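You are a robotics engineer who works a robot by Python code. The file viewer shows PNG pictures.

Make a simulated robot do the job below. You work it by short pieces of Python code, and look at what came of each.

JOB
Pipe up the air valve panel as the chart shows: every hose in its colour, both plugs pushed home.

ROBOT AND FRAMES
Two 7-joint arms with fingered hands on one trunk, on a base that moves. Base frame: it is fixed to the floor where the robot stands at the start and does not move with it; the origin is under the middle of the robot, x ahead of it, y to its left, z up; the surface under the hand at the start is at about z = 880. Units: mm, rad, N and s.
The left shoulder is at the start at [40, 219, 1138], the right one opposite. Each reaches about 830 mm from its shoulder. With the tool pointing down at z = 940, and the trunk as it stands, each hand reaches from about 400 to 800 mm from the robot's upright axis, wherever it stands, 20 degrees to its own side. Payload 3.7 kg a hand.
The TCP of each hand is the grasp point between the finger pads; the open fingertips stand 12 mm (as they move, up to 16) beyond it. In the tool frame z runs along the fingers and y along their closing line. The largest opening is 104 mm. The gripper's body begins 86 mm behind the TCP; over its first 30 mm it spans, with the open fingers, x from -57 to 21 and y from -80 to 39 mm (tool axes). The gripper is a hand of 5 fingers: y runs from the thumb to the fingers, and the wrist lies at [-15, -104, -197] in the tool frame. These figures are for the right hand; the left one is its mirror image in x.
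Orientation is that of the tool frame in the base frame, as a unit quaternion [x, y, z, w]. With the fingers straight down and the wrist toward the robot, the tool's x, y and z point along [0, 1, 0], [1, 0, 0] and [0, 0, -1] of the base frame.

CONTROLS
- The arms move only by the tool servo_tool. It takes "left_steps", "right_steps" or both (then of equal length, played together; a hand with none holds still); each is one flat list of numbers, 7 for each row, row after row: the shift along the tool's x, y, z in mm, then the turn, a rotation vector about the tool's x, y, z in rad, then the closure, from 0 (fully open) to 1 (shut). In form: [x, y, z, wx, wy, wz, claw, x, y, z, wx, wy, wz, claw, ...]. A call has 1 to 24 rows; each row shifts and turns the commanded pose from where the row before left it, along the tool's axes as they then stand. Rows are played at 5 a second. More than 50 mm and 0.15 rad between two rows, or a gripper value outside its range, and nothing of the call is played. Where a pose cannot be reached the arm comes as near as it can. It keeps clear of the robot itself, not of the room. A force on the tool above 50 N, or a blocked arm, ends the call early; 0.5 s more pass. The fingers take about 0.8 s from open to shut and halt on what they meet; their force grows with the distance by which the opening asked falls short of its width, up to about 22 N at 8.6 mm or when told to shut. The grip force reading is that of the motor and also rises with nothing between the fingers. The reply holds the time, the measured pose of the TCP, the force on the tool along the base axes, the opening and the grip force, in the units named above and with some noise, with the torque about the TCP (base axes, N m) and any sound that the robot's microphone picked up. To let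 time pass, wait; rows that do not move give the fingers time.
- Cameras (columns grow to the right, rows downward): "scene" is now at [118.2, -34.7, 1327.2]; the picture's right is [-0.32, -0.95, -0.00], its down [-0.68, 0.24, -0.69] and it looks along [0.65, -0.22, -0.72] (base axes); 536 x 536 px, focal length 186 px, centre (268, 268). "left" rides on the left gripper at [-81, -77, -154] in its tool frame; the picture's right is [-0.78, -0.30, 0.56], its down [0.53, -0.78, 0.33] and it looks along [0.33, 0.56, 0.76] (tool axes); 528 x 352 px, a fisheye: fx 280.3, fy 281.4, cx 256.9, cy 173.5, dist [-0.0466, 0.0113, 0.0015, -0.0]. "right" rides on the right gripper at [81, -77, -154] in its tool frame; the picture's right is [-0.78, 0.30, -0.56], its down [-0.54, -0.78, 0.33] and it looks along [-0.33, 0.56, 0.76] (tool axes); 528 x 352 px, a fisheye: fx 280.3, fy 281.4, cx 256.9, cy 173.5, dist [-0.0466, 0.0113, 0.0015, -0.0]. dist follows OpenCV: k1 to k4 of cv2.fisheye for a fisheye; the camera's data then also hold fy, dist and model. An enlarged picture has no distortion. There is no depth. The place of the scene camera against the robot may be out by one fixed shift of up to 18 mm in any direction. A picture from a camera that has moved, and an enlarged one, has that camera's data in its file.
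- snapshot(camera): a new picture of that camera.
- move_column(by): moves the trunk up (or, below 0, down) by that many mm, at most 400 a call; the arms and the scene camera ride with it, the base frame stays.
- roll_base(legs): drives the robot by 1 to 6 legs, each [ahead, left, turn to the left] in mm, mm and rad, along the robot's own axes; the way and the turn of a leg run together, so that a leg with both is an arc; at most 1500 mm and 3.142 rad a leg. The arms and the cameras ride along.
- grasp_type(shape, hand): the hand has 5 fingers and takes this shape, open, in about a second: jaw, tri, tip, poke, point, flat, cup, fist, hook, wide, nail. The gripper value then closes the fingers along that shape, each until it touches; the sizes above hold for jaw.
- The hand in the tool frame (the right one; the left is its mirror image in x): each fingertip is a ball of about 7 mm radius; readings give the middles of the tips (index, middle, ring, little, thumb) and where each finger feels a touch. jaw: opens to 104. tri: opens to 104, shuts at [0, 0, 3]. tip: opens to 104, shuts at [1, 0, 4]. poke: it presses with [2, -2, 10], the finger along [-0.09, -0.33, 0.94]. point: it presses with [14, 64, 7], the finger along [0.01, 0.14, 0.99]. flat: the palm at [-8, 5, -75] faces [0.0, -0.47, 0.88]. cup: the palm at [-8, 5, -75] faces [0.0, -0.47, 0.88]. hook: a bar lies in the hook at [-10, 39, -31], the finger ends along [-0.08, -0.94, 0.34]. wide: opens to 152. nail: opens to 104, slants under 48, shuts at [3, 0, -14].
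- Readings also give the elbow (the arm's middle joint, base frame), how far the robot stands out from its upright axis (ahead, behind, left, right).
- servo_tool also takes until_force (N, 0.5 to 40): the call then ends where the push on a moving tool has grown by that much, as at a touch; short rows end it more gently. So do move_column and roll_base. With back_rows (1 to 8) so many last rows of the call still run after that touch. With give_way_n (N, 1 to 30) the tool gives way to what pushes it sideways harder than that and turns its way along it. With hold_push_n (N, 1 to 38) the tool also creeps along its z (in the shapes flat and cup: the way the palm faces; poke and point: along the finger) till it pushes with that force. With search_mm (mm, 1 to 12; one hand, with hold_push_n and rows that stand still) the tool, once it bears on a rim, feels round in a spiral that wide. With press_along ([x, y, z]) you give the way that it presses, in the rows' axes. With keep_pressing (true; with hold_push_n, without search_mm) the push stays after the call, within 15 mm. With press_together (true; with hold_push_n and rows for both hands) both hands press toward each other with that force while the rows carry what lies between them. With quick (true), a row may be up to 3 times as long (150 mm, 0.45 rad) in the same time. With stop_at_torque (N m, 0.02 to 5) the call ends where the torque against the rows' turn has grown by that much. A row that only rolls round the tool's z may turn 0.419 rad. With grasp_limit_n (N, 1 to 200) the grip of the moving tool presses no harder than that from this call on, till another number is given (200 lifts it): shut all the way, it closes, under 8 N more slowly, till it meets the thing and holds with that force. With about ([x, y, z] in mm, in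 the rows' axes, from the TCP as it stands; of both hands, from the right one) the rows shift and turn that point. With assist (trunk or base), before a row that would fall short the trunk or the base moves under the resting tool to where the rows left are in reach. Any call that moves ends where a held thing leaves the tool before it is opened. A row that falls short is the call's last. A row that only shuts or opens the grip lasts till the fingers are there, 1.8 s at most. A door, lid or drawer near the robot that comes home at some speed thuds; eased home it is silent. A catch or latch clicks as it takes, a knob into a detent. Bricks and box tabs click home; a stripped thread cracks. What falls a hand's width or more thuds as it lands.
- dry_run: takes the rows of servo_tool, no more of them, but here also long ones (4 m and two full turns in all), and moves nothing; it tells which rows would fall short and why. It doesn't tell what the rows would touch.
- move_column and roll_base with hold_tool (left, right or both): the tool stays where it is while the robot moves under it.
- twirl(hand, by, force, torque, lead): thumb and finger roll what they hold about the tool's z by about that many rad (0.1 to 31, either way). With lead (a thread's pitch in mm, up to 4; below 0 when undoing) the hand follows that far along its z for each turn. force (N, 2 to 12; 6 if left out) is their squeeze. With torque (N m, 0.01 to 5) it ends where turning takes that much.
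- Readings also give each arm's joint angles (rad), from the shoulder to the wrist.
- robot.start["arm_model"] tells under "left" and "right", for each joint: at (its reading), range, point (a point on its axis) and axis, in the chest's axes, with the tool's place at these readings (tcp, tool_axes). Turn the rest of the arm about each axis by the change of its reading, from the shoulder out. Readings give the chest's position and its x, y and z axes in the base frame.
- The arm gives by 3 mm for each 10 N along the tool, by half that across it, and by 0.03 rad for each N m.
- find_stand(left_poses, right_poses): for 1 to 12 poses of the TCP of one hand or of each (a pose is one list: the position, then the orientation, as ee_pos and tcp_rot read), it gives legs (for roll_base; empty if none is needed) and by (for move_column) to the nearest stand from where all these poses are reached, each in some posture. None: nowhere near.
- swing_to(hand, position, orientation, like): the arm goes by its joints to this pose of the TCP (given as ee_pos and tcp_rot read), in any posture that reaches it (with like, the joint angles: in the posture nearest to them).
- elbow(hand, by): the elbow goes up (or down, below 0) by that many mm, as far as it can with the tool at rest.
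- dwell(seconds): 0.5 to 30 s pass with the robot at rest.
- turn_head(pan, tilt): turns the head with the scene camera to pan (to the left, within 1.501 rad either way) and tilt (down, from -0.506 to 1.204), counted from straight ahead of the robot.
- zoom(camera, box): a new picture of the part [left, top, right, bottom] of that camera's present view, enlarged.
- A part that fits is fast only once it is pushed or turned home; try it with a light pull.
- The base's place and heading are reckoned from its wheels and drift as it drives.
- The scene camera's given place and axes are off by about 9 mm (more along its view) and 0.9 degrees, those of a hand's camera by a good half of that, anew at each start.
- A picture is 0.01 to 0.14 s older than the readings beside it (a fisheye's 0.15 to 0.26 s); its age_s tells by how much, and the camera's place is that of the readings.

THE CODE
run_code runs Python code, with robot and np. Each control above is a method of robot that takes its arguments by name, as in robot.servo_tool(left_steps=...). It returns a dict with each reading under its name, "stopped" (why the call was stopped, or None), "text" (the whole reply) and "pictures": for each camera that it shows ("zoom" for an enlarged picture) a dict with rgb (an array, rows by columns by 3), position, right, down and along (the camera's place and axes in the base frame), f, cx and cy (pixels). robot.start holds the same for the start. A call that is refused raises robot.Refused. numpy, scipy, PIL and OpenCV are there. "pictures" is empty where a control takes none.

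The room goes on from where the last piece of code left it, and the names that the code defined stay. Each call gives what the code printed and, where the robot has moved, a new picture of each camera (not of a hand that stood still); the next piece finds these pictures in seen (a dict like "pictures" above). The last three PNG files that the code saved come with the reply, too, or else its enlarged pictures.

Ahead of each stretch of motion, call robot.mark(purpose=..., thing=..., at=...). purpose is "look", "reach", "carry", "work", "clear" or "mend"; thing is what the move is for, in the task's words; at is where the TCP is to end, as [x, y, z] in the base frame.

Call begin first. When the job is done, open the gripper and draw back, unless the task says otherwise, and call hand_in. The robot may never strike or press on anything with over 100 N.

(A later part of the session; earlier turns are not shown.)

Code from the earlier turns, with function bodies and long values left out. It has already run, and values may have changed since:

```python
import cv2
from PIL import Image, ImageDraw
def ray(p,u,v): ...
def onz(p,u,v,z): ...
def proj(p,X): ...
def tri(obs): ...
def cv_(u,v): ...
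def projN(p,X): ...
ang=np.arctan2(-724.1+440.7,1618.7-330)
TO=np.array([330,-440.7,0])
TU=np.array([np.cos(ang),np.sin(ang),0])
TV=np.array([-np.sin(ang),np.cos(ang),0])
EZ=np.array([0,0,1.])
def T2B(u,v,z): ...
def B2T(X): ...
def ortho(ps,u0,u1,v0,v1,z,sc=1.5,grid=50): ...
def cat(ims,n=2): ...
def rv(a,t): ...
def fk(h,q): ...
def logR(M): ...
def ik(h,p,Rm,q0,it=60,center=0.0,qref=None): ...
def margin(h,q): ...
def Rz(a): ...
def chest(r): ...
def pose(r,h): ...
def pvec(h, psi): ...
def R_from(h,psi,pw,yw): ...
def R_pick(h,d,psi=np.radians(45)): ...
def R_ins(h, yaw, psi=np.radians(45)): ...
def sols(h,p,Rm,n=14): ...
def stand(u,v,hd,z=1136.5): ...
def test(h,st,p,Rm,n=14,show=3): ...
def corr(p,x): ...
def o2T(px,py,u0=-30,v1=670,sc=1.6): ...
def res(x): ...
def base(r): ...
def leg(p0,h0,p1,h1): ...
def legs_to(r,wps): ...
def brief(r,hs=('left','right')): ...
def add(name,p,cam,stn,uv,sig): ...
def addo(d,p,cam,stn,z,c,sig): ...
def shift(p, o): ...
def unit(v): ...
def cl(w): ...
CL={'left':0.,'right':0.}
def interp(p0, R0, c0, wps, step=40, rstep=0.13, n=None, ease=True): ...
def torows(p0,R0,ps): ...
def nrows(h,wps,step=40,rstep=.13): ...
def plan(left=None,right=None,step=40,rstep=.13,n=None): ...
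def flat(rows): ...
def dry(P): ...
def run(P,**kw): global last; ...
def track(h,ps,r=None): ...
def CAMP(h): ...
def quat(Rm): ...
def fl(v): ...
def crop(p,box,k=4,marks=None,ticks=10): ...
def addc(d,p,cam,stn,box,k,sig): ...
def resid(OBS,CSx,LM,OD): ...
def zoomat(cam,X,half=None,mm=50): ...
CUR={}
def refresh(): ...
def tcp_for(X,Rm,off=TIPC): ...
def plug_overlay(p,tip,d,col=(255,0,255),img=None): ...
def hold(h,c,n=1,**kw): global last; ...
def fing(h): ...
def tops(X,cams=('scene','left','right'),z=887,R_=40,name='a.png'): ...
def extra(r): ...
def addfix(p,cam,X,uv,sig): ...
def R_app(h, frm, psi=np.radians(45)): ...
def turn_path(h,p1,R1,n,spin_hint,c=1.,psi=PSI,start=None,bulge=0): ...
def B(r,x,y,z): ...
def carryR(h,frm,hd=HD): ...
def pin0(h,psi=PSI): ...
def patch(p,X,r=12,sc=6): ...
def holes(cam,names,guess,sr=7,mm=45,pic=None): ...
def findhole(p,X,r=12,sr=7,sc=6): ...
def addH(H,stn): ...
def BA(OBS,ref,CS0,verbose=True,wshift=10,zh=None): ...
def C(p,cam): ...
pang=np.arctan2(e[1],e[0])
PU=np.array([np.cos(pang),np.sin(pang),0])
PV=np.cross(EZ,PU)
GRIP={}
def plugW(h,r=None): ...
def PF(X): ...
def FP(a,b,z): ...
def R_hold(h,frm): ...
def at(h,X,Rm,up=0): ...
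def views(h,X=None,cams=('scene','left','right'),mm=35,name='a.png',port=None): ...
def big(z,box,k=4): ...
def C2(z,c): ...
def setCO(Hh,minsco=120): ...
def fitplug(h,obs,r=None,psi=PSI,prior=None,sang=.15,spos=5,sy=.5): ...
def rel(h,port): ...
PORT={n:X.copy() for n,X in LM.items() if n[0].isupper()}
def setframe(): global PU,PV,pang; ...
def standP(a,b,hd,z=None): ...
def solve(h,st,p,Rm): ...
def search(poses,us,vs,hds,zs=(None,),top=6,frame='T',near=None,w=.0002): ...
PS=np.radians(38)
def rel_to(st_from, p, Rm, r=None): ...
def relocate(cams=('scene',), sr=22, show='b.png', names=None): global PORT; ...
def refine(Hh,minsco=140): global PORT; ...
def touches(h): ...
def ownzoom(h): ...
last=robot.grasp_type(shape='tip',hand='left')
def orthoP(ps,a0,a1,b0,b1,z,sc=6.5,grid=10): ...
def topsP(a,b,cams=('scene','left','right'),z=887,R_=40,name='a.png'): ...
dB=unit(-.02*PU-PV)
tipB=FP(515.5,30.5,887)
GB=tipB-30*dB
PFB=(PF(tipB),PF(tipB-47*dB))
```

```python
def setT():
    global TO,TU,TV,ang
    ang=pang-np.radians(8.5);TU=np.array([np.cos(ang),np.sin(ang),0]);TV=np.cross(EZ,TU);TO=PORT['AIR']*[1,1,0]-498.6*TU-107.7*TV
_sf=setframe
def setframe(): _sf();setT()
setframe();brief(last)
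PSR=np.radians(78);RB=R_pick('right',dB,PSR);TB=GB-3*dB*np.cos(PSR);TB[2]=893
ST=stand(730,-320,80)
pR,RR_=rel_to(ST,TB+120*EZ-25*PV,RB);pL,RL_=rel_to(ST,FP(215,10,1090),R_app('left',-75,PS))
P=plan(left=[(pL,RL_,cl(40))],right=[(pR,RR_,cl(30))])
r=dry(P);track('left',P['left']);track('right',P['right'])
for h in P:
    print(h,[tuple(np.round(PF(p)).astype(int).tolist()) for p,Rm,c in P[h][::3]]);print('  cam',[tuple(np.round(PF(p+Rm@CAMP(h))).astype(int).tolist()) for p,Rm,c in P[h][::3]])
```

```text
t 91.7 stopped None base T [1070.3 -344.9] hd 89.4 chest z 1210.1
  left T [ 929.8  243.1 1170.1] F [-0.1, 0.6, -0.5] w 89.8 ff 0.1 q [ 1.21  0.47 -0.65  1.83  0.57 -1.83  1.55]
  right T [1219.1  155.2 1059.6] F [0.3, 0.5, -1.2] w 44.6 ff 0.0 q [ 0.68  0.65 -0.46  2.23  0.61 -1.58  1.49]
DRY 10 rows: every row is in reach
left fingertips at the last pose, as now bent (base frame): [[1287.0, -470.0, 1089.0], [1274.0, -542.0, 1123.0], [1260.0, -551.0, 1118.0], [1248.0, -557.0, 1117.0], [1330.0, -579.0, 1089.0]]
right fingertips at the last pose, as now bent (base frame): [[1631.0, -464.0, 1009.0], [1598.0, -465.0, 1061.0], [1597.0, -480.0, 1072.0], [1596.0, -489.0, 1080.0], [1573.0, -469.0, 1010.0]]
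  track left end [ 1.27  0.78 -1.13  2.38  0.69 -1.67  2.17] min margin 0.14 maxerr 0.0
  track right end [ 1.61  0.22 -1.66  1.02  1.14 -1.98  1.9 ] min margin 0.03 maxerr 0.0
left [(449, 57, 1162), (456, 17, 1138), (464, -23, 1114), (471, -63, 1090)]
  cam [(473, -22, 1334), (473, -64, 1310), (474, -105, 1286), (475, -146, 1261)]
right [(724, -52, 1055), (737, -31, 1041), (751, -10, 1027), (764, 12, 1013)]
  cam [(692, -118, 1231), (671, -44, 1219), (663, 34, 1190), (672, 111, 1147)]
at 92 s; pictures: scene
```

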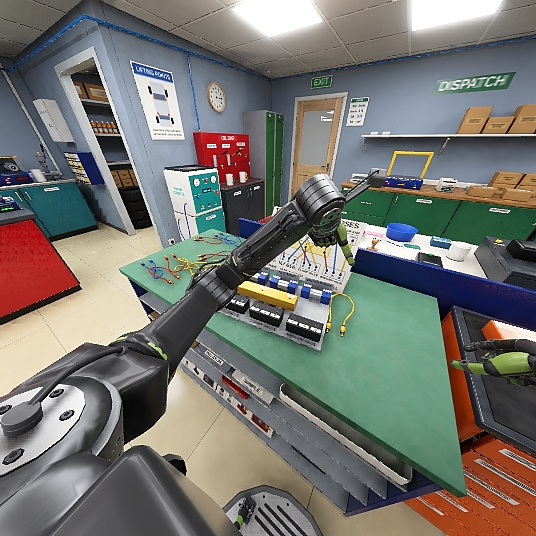

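```python
pR,RR_=rel_to(ST,TB+110*EZ-25*PV,R_pick('right',dB,np.radians(92)))
robot.mark(purpose='mend',thing='yellow hose on the table',at=fl(TB+110*EZ-25*PV))
run(plan(left=[(pL,RL_,cl(40))],right=[(pR,RR_,cl(28))]))
last=robot.roll_base(legs=legs_to(last,[(730,-320,80)]));print(extra(last))
last=robot.turn_head(pan=0.1,tilt=0.65)
relocate();brief(last)
def locate(sr=4,stn=None,cams=('scene','left','right'),show='c.png'):
    refresh();Hh=[]
    for c in cams:
        pc=C(CUR[c],c);hh,ww=pc['rgb'].shape[:2];ns=[]
        for n,X in PORT.items():
            u,v=proj(pc,X);dd=unit(X-pc['position'])
            if 8<u<ww-8 and 8<v<hh-8 and dd@pc['along']>.4 and -dd[2]>.3 and n not in DONE: ns.append(n)
        Hh+=holes(c,ns,PORT,sr=sr)
    good=[h for h in Hh if h['sco']>150 and np.linalg.norm(h['X']-PORT[h['n']])<sr]
    if show and good: cat([h['im'].resize((100,100)) for h in good],12).save(show)
    good=refine(good)
    if stn is not None: addH(good,stn)
    return good
DONE=set()
Hh=locate(stn=4)
tipB=FP(*PFB[0]);dB=unit(tipB-FP(*PFB[1]))
cat([plug_overlay(C(zoomat(c,tipB-20*dB,mm=40),c),tipB,dB) for c in('scene','right')]).save('a.png')
```

```text
left err [ 1.3 -0.8  0.5] rot 0.002
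   right err [ 1.1 -1.1 -0.4] rot 0.002
[]
coarse: score 390 th -0.003 shift 2.3 -3.3
t 98.7 stopped None base T [ 724.3 -313.1] hd 79.9 chest z 1208.2
  left T [ 710.7  149.1 1091. ] F [-0.5, -0.7, -0.2] w 38.2 ff 0.0 q [ 0.92  0.56 -0.72  2.38  0.52 -1.91  1.86]
  right T [1002.4  220.7 1002. ] F [-0.3, -0.8, 0.5] w 29.9 ff 0.1 q [ 1.44  0.37 -1.38  1.35  0.84 -2.02  2.08]
refine th -0.0022 shift [-0.4 -0.6] s A1 0.5 0.3 | s A2 0.5 0.4 | s A3 0.5 0.7 | s B1 0.5 0.3 | s B2 0.5 0.6 | s B3 0.7 0.8 | s IN -0.3 0.2 | s M1 -0.7 0.5 | s M2 0.2 -0.1 | s M3 0.3 0.5 | s P1 -0.7 -0.1 | s P2 0.5 0.1 | s P3 0.5 0.6 | s PULL2 0.5 0.6 | s PULL3 0.3 1.3 | s PUSH3 0.5 0.6 | l A2 -0.0 -0.1 | l A3 -0.5 -0.1 | l B2 -0.0 -0.0 | l B3 -0.5 -0.1 | l P1 -0.8 -0.1 | l P3 -0.3 -0.2 | l PULL2 -0.2 -1.4 | l PULL3 -1.4 -1.1 | l PUSH2 -0.2 -0.7 | l PUSH3 -0.5 -1.7 | r B3 0.5 -1.1 | r PULL3 -0.2 -0.7
at 99 s; pictures: scene, right, left, b.png, c.png, a.png
```

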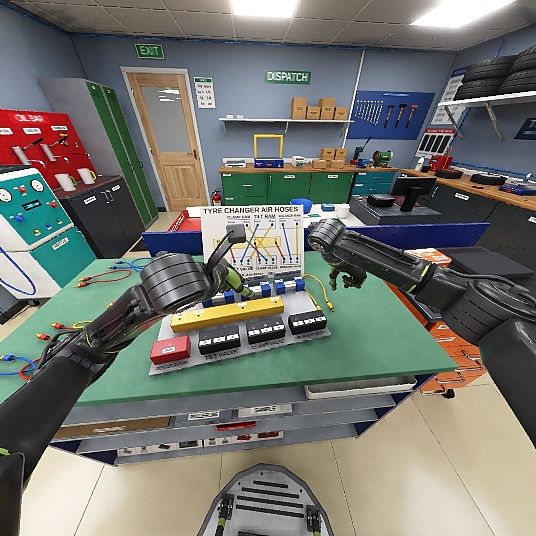

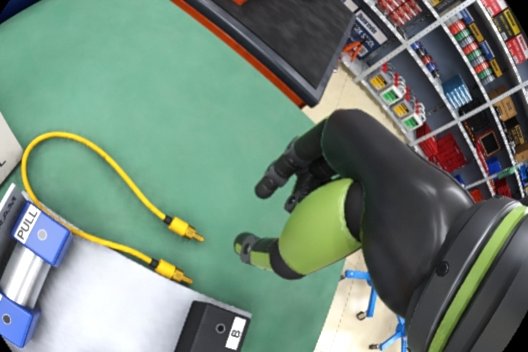

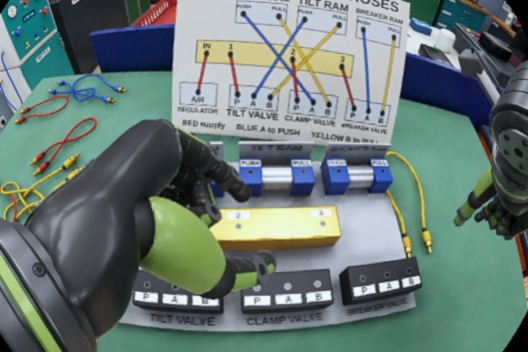

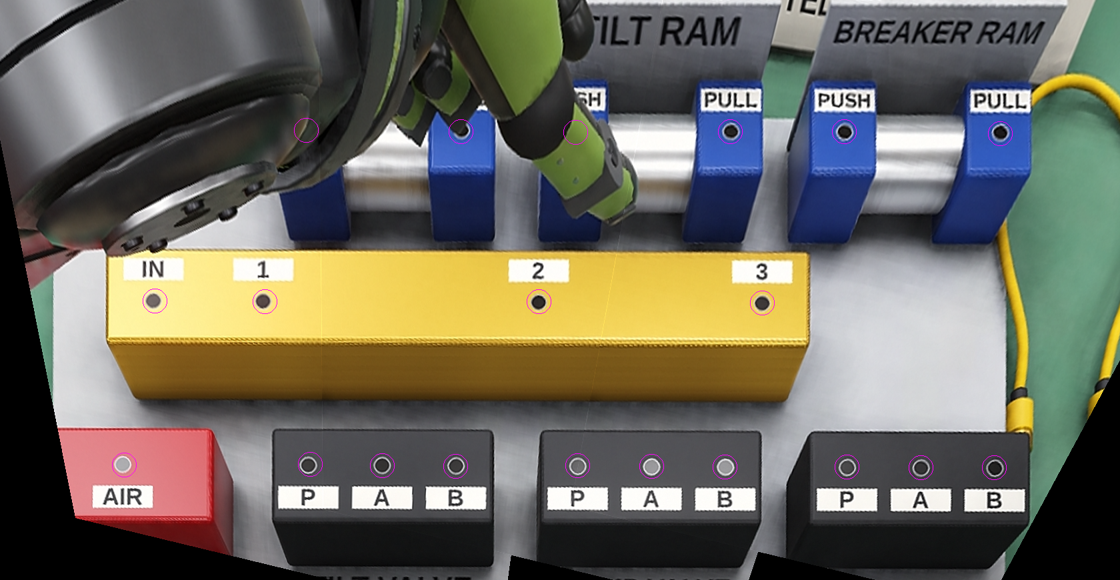

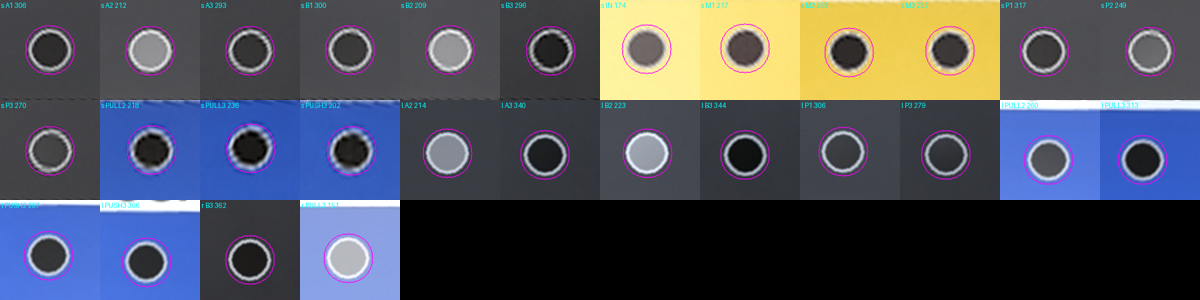

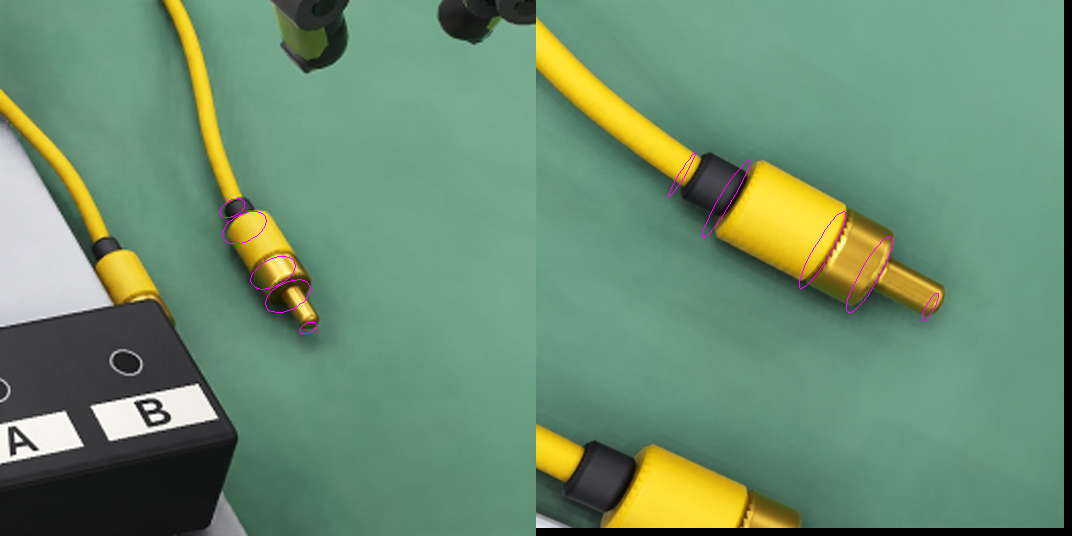

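```python
GB=tipB+1*PU-28.5*dB;RB=R_pick('right',dB,PSR);TB=GB-3.5*dB*np.cos(PSR);TB[2]=893.2
P=plan(right=[(TB+40*EZ,RB,cl(27)),(TB+10*EZ,RB,cl(27))],step=25);r=dry(P)
if 'every row is in reach' in r['text']:
    robot.mark(purpose='mend',thing='yellow hose, outer plug',at=fl(TB))
    run(P)
    run(plan(right=[(TB,RB,cl(27))],step=3.5));fing('right');touches('right');print(PF(pose(last,'right')[0]))
    o0=ownzoom('right')
    cat([o0,zoomat('scene',GB,mm=30)]).save('a.png')
```

```text
DRY 5 rows: every row is in reach
right fingertips at the last pose, as now bent (base frame): [[1381.0, -413.0, 900.0], [1356.0, -409.0, 952.0], [1352.0, -424.0, 963.0], [1350.0, -433.0, 971.0], [1338.0, -410.0, 901.0]]
   right err [ 1.1 -1.7  0.8] rot 0.007
   right err [-1.3  1.3  0.4] rot 0.004
  right tips [0.3, 21.2, 3.6] [-0.3, -21.9, 2.8] touch None w 25.7 ff 0.1 F [-1.1, -0.1, 0.5]
[515.7  60.9 893.6]
at 102 s; pictures: scene, right, a.png
```

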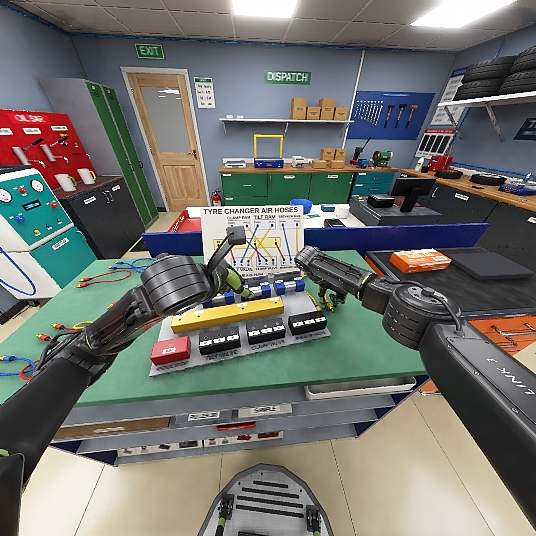

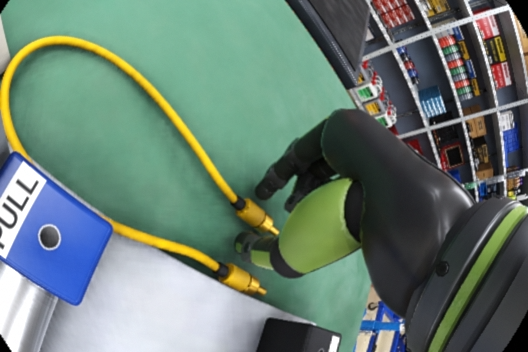

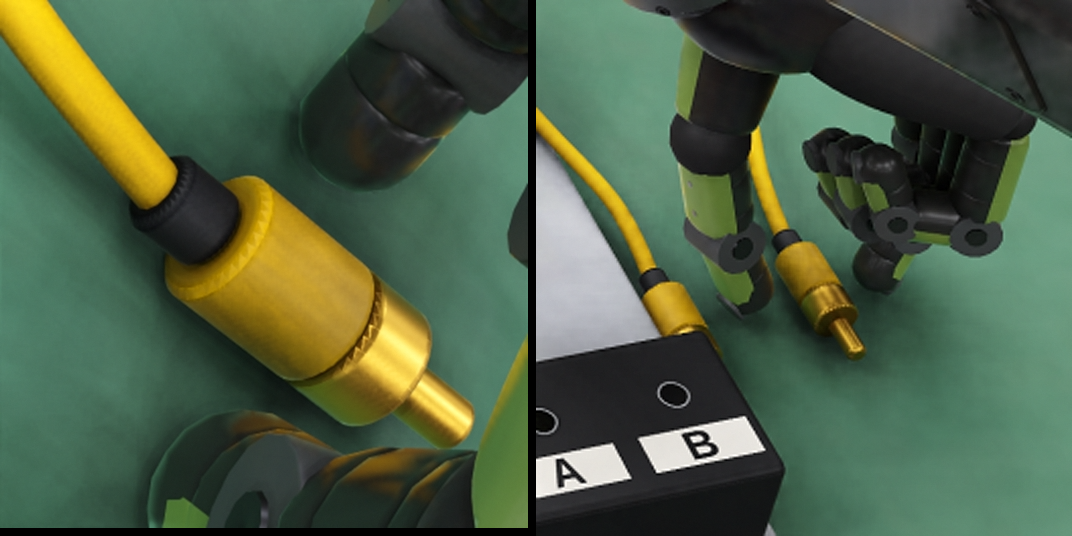

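```python
p,Rm=pose(last,'right')
run(plan(right=[(p-1.5*EZ,Rm,cl(27))],n=[1]));fing('right');touches('right');print(PF(pose(last,'right')[0]))
hold('right',1.,n=3,grasp_limit_n=5);fing('right');o1=ownzoom('right')
p,Rm=pose(last,'right')
run(plan(right=[(p+10*EZ,Rm,1.)],step=5));fing('right');o2=ownzoom('right')
hold('right',1.,n=3,grasp_limit_n=200);fing('right');o3=ownzoom('right')
cat([o1,o2,o3],3).save('a.png')
```

```text
right err [ 0.4 -0.8  0.8] rot 0.002
  right tips [0.3, 21.2, 3.6] [-0.3, -21.9, 2.8] touch [[1.3, 23.1, 13.1], None, None, None, None] w 25.7 ff 0.1 F [0.3, 0.2, 2.2]
   touch 0 [1.3, 23.1, 13.1] -> [539.2  58.3 879.8]
[516.2  60.2 892.9]
  right tips [1.1, 10.2, 5.7] [0.3, -14.3, 3.3] touch [[2.4, 8.5, 8.4], None, None, None, [0.0, -8.2, 5.1]] w 6.6 ff 4.6 F [1.2, -0.2, 2.6]
   right err [-1.1 -0.4 -2.1] rot 0.003
  right tips [1.1, 10.2, 5.7] [0.3, -14.3, 3.3] touch [[0.8, 5.1, 5.2], None, None, None, [0.7, -8.1, 4.6]] w 6.7 ff 2.8 F [0.0, -0.6, -0.1]
  right tips [2.0, 9.8, 5.9] [0.4, -13.1, 3.2] touch [[1.9, 5.4, 5.2], None, None, None, [0.4, -7.3, 4.9]] w 5.5 ff 10.2 F [0.0, 0.0, 0.7]
at 106 s; pictures: scene, right, a.png
```

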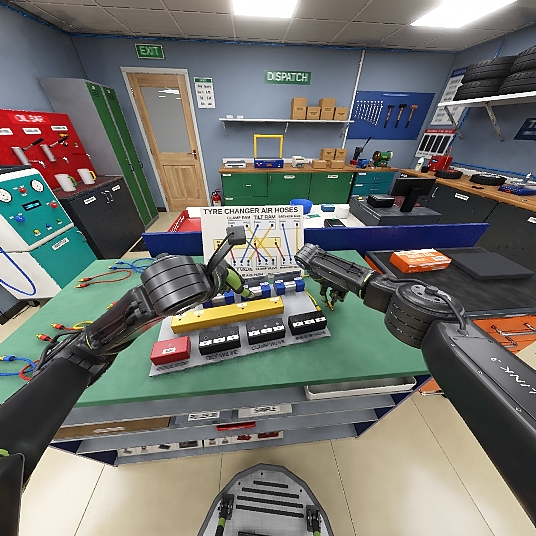

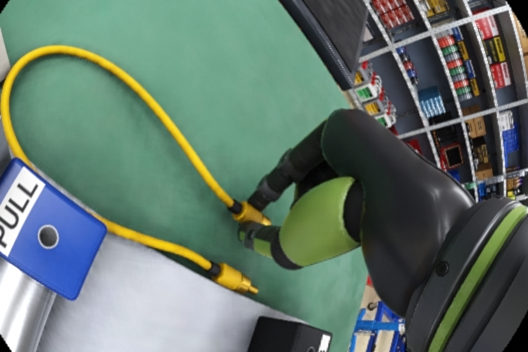

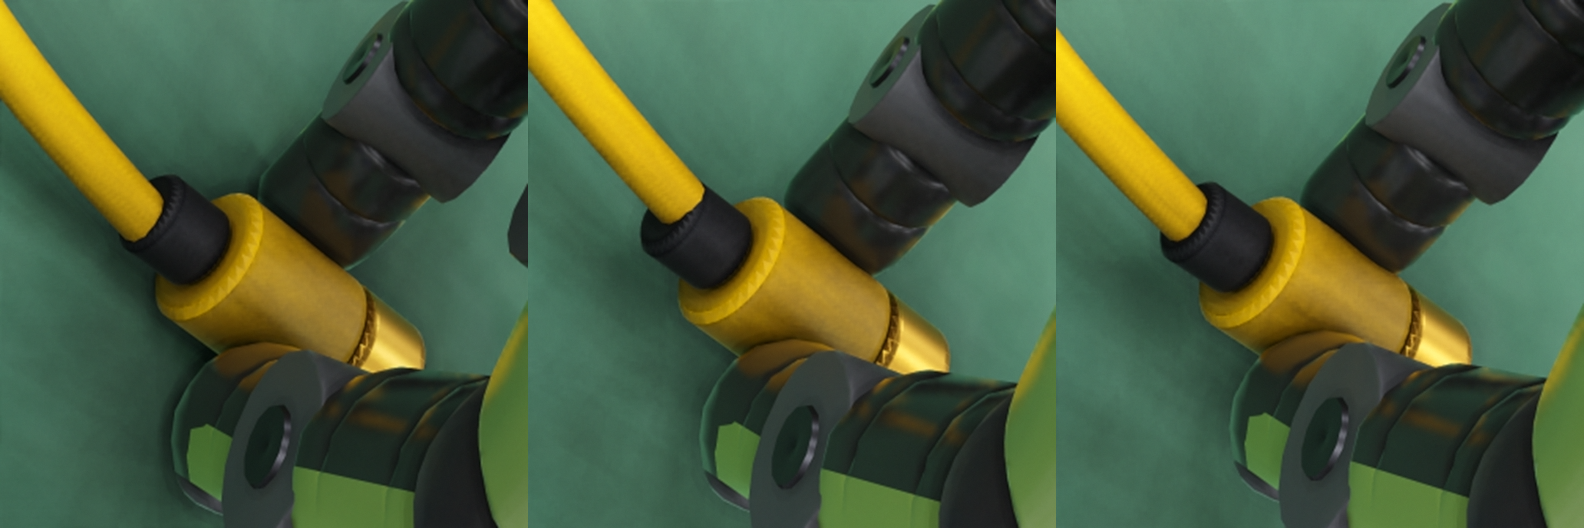

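```python
GRIP['right']=(np.array([1.,-1.5,6])+28.5*pvec('right',PSR),pvec('right',PSR))
R1=R_app('right',12,PSR)
p,Rm=pose(last,'right')
mid=(p+25*EZ+12*PU,Rm)
P={'right':[(p+(mid[0]-p)*t,Rm,1.) for t in(.4,1.)]+turn_path('right',FP(560,10,1120),R1,16,0,psi=PSR,start=mid)}
r=dry(P);track('right',P['right'])
if 'every row is in reach' in r['text']:
    robot.mark(purpose='carry',thing='yellow hose',at=fl(P['right'][-1][0]))
    run(P);fing('right');brief(last)
    refresh();o3=ownzoom('right')
    cat([o3,zoomat('scene',FP(530,20,1100),mm=200),zoomat('left',FP(520,20,1060),mm=150)],3).save('a.png')
```

```text
turn right tilt 90 spin -13 rows 16
DRY 18 rows: every row is in reach
right fingertips at the last pose, as now bent (base frame): [[1407.0, -454.0, 1121.0], [1406.0, -519.0, 1125.0], [1405.0, -530.0, 1109.0], [1406.0, -537.0, 1099.0], [1386.0, -460.0, 1120.0]]
  track right end [ 0.68  0.95 -0.76  2.21 -0.06 -1.2   2.63] min margin 0.17 maxerr 0.0
   right err [ 0.1  3.1 -0.7] rot 0.006
  right tips [1.2, 9.3, 4.6] [1.3, -13.0, 2.0] touch [[0.9, 4.7, 4.7], None, None, None, [0.8, -8.0, 5.5]] w 4.8 ff 9.8 F [-0.1, -0.1, -0.8]
t 110.5 stopped None base T [ 725.7 -312.5] hd 80.0 chest z 1207.3
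  left T [ 711.3  150.  1090.6] F [0.7, 0.3, 0.5] w 38.2 ff 0.1 q [ 0.92  0.56 -0.72  2.38  0.52 -1.91  1.86]
  right T [1050.5  203.4 1119.3] F [-0.1, -0.1, -0.8] w 4.8 ff 9.8 q [ 1.11  1.08 -1.26  2.21 -0.04 -1.23  2.9 ]
at 111 s; pictures: scene, right, a.png
```

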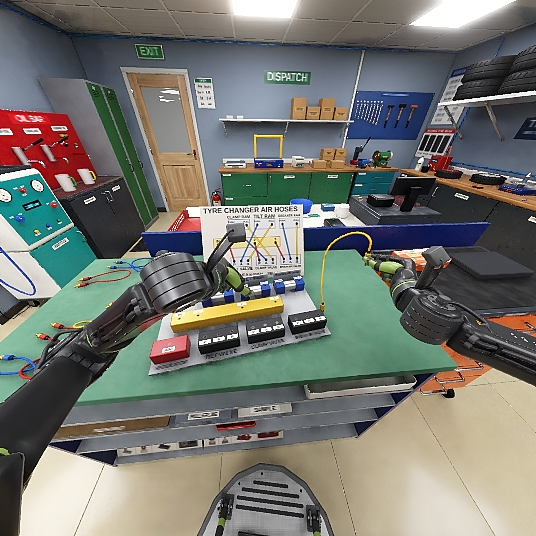

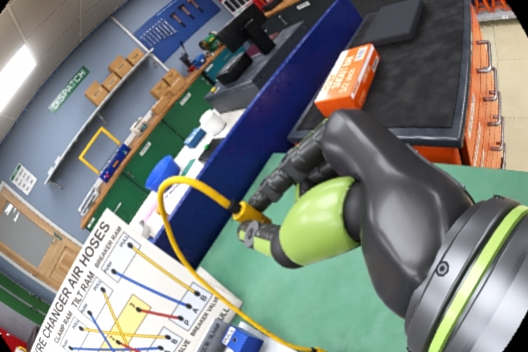

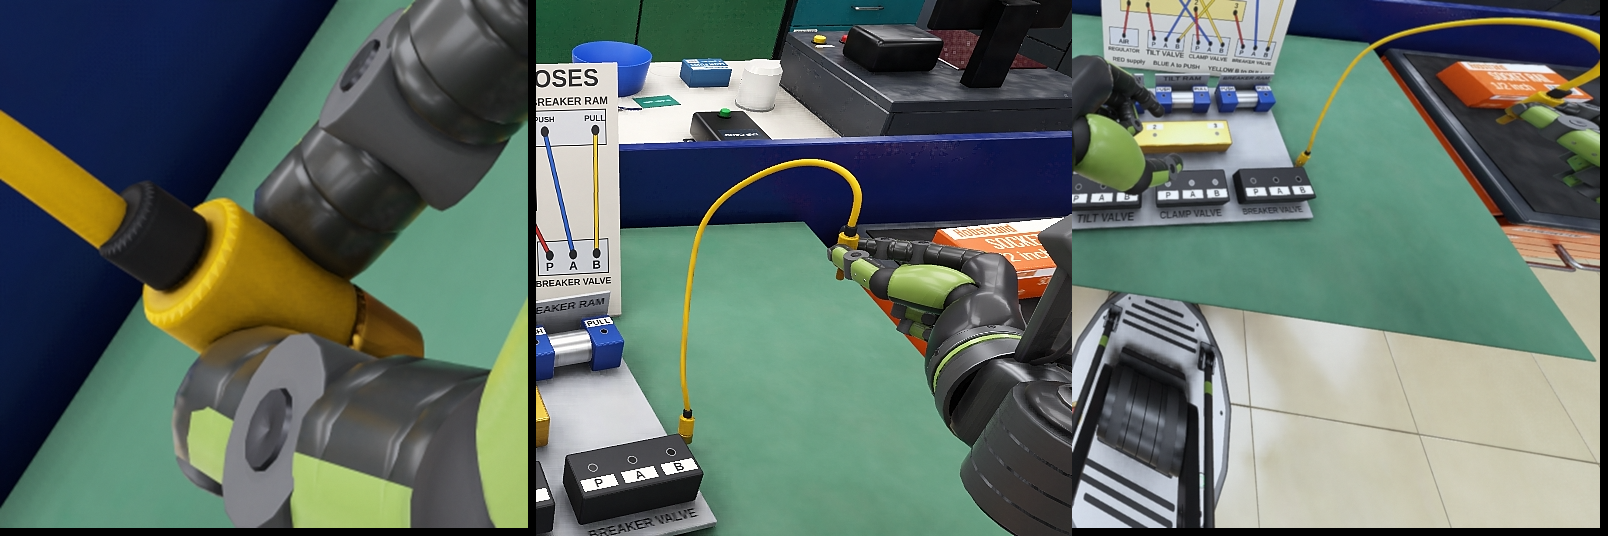

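```python
P=plan(right=[(FP(565,5,1170),R_app('right',20,PSR),1.),(FP(565,0,1250),R_app('right',32,PSR),1.)],left=[(FP(250,0,1085),R_app('left',-75,PS),cl(40)),(FP(300,-20,1075),R_app('left',-75,PS),cl(40))],step=17)
r=dry(P)
if 'every row is in reach' in r['text']:
    robot.mark(purpose='carry',thing='yellow hose',at=fl(P['right'][-1][0]))
    run(P);fing('right');brief(last)
    refresh();o3=ownzoom('right')
    cat([o3,zoomat('scene',FP(500,0,1130),mm=200),zoomat('left',FP(480,0,1040),mm=150)],3).save('a.png')
```

```text
DRY 9 rows: every row is in reach
left fingertips at the last pose, as now bent (base frame): [[1136.0, -452.0, 1072.0], [1104.0, -488.0, 1106.0], [1087.0, -495.0, 1103.0], [1075.0, -499.0, 1102.0], [1146.0, -505.0, 1073.0]]
right fingertips at the last pose, as now bent (base frame): [[1410.0, -466.0, 1251.0], [1431.0, -527.0, 1255.0], [1434.0, -537.0, 1240.0], [1437.0, -544.0, 1229.0], [1391.0, -478.0, 1251.0]]
   left err [ 0.7 -0.1 -2.1] rot 0.007
   right err [ 1.4 -2.  -0.3] rot 0.006
  right tips [1.4, 10.1, 5.2] [0.9, -11.7, 2.9] touch [[0.6, 4.6, 5.7], None, None, None, [1.1, -7.2, 5.2]] w 4.4 ff 10.1 F [0.2, -0.3, -0.6]
t 113.5 stopped None base T [ 725.7 -312.5] hd 80.0 chest z 1208.5
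  left T [ 799.   132.3 1072.9] F [-0.5, -0.2, 0.1] w 38.2 ff 0.0 q [ 0.98  0.3  -0.94  2.26  0.32 -1.98  1.96]
  right T [1059.2  189.5 1249.7] F [0.2, -0.3, -0.6] w 4.4 ff 10.1 q [ 1.34  1.28 -1.06  2.13  0.69 -0.75  2.39]
at 117 s; pictures: scene, right, left, a.png
```

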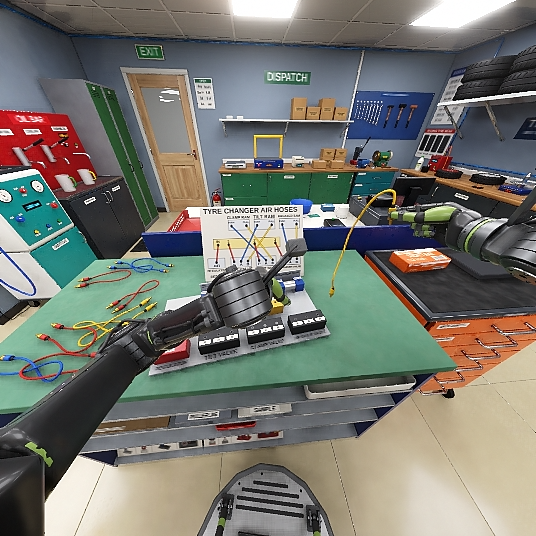

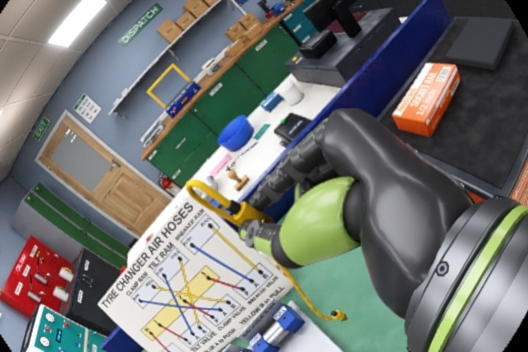

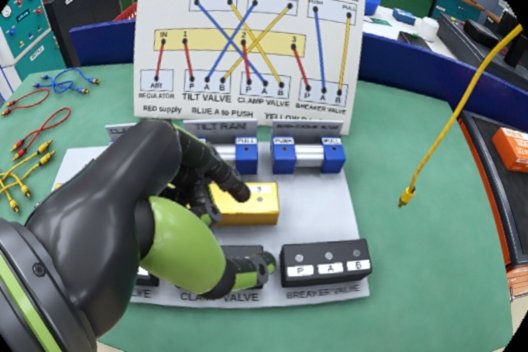

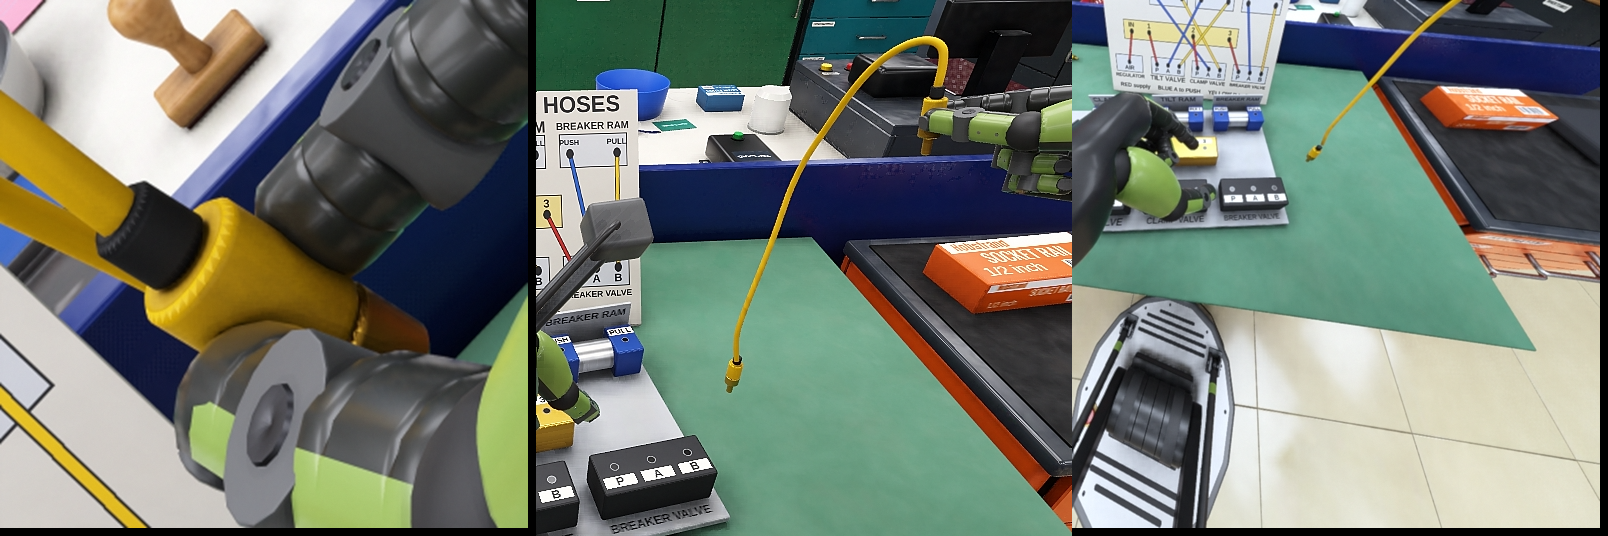

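```python
def two(X,mm=45,cams=('scene','left')):
    refresh();return {c:zoomat(c,X,mm=mm) for c in cams}
Xg,e=tri([(C(CUR['scene'],'scene'),332,292),(C(CUR['left'],'left'),405,198)]);print(PF(Xg),e)
Za=two(Xg,cams=('scene','left','right'))
last=robot.dwell(seconds=0.7);print(last['t'])
Zb=two(Xg,cams=('scene','left','right'))
cat(list(Za.values())+list(Zb.values()),3).save('a.png')
```

```text
[508.9  54.7 963.1] [1.1, 1.1]
119.7
at 120 s; pictures: scene, a.png
```

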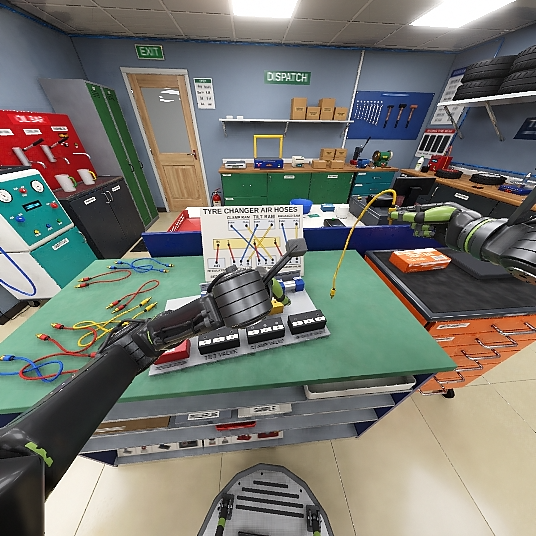

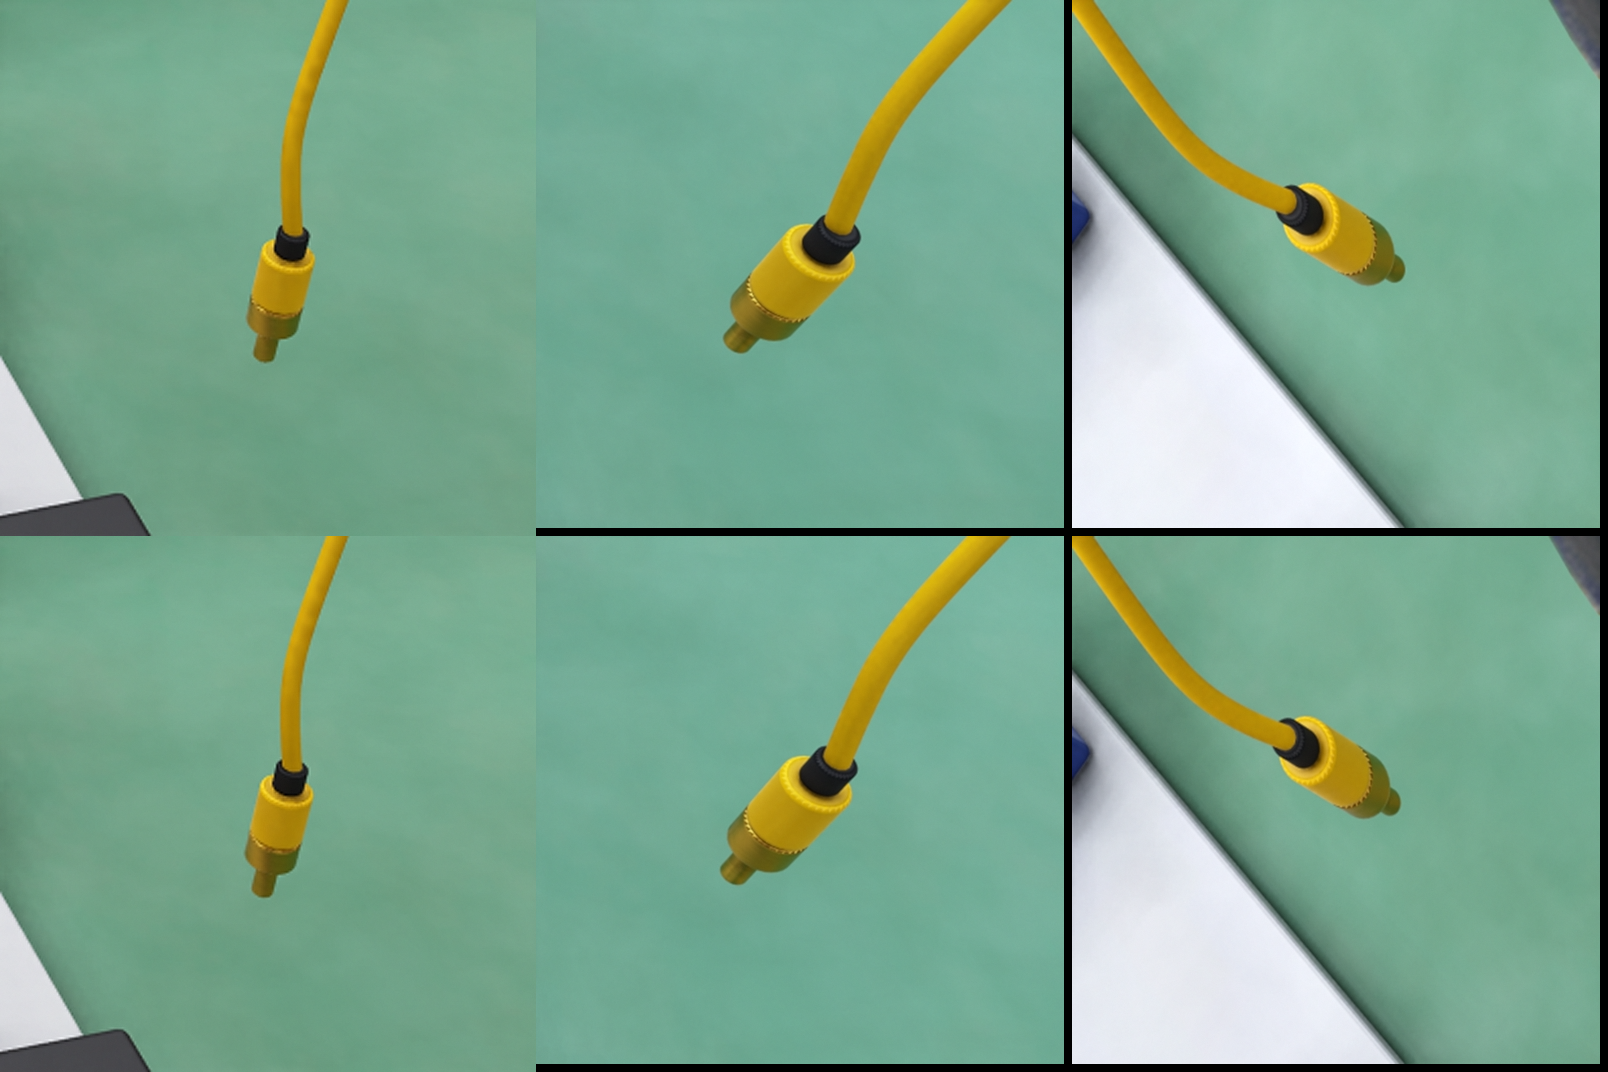

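```python
def triplug(Z,d):
    t,e1=tri([(C(Z[c],c),*v[0]) for c,v in d.items() if v[0]]);b,e2=tri([(C(Z[c],c),*v[1]) for c,v in d.items() if v[1]])
    dd=unit(t-b);m=(t+b)/2;t=m+23.2*dd
    print('tip',PF(t),'dir',np.array2string(np.array([dd@PU,dd@PV,dd[2]]),precision=2),'len %.1f'%np.linalg.norm(2*(m-b)),e1,e2);return t,dd
tL,dL=triplug(Zb,dict(scene=((263,356),(291,234)),left=((199,336),(297,230)),right=((318,266),(218,199))))
PD=np.radians(42);DEEP=np.array([0,0,-1.]);SD=31.5
def catch_pose(h,t,d,frm,psi=PD):
    yaw=pang+np.radians(frm)+(0 if h=='right' else np.pi)
    Rm=R_from(h,psi,d,[np.cos(yaw),np.sin(yaw),0]);return t-SD*d-Rm@DEEP,Rm
pc_,Rc=catch_pose('left',tL,dL,-65)
back=unit(np.cross(Rc[:,1],dL));back*=-np.sign(back@Rc[:,2])
P=plan(left=[(pc_+75*back+30*EZ,Rc,cl(36)),(pc_+28*back,Rc,cl(36))],step=35);r=dry(P);track('left',P['left']+[(pc_,Rc,0)])
if 'every row is in reach' in r['text']:
    robot.mark(purpose='reach',thing='yellow hose, hanging plug',at=fl(pc_))
    run(P);fing('right');brief(last)
    Zb=two(tL-22*dL,mm=40,cams=('scene','left','right'))
    cat([plug_overlay(C(z,c),tL,dL) for c,z in Zb.items()],3).save('a.png')
```

```text
tip [512.4  52.2 933.1] dir [ 0.   -0.07 -1.  ] len 43.5 [0.6, 1.8, 2.0] [0.6, 2.5, 2.1]
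DRY 7 rows: every row is in reach
left fingertips at the last pose, as now bent (base frame): [[1322.0, -400.0, 962.0], [1295.0, -440.0, 996.0], [1280.0, -450.0, 992.0], [1269.0, -456.0, 991.0], [1341.0, -451.0, 966.0]]
  track left end [ 1.04 -0.23 -1.16  1.15  0.06 -1.44  2.18] min margin 0.08 maxerr 0.0
   left err [ 1.3 -0.9  2.3] rot 0.003
  right tips [1.4, 10.1, 5.2] [0.2, -12.2, 3.8] touch [[1.4, 6.3, 5.3], None, None, None, [-0.1, -6.3, 5.3]] w 4.8 ff 9.9 F [-0.5, -0.4, -1.5]
t 121.6 stopped None base T [ 725.7 -312.5] hd 80.0 chest z 1209.1
  left T [976.  221.5 966.9] F [0.4, 0.8, -0.5] w 35.7 ff 0.0 q [ 1.13 -0.1  -1.33  1.35  0.23 -1.51  2.33]
  right T [1058.9  189.3 1250.1] F [-0.5, -0.4, -1.5] w 4.8 ff 9.9 q [ 1.34  1.28 -1.06  2.13  0.69 -0.76  2.4 ]
at 122 s; pictures: scene, left, a.png
```

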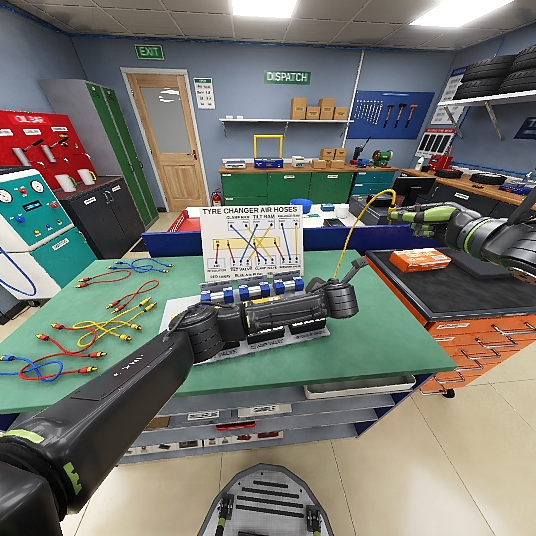

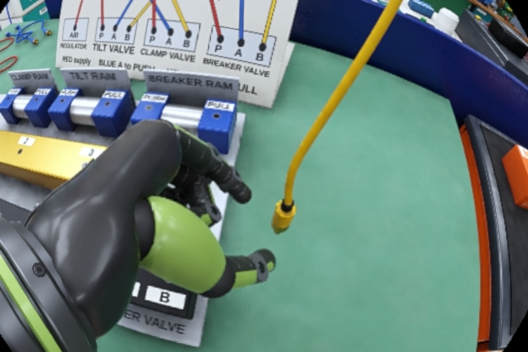

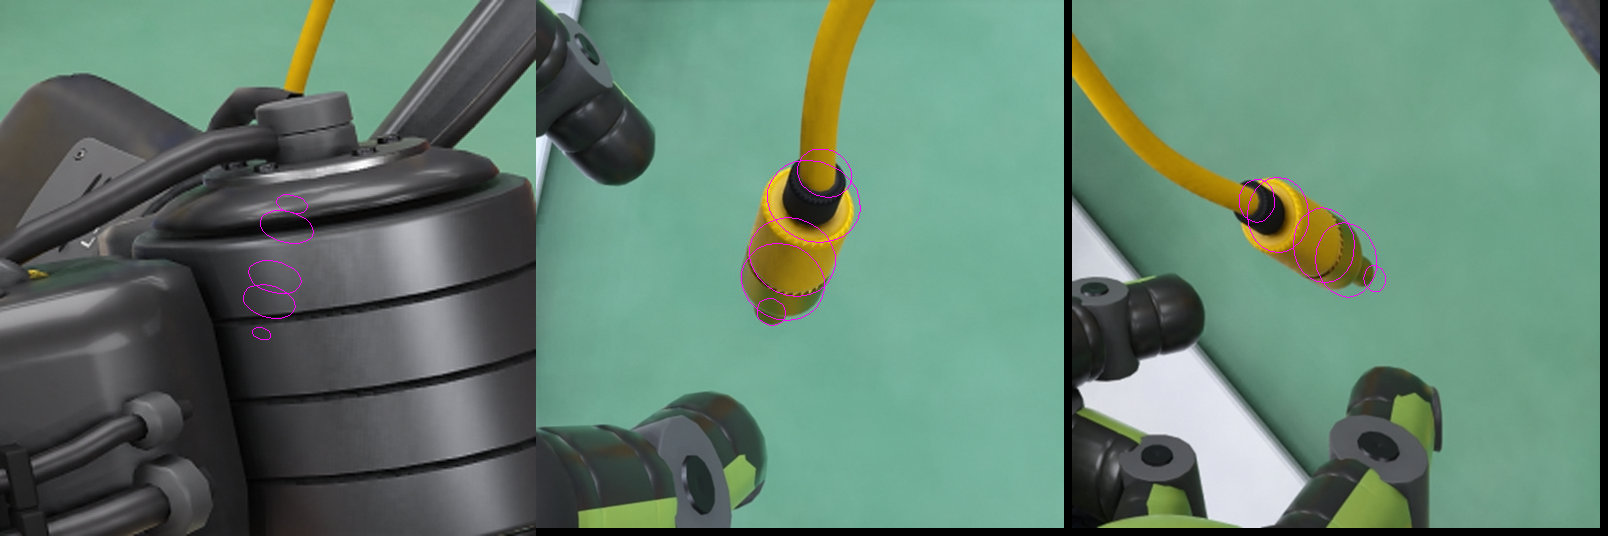

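```python
run(plan(left=[(pc_+8*back,Rc,cl(30)),(pc_,Rc,cl(26))],n=[2,2]))
hold('left',1.,n=3,grasp_limit_n=200);fing('left');fing('right')
GRIP['left']=(DEEP+SD*pvec('left',PD),pvec('left',PD))
o1=ownzoom('left');refresh();t,d=plugW('left');z=zoomat('right',t-20*d,mm=35)
cat([o1,plug_overlay(C(o1,'left'),t,d),plug_overlay(C(z,'right'),t,d)],3).save('a.png')
```

```text
left err [-0.1  0.6 -0.8] rot 0.005
  left tips [-2.7, 8.6, 3.3] [1.2, -13.1, 2.2] touch [[-0.1, 5.3, 2.2], None, None, None, [0.7, -8.9, 2.2]] w 9.1 ff 21.8 F [-0.8, 0.1, 0.3]
  right tips [1.4, 10.1, 5.2] [0.2, -11.8, 3.2] touch [[0.7, 5.8, 5.8], None, None, None, [-0.1, -6.8, 4.9]] w 4.0 ff 10.0 F [-0.1, 0.2, -0.4]
at 125 s; pictures: scene, left, a.png
```

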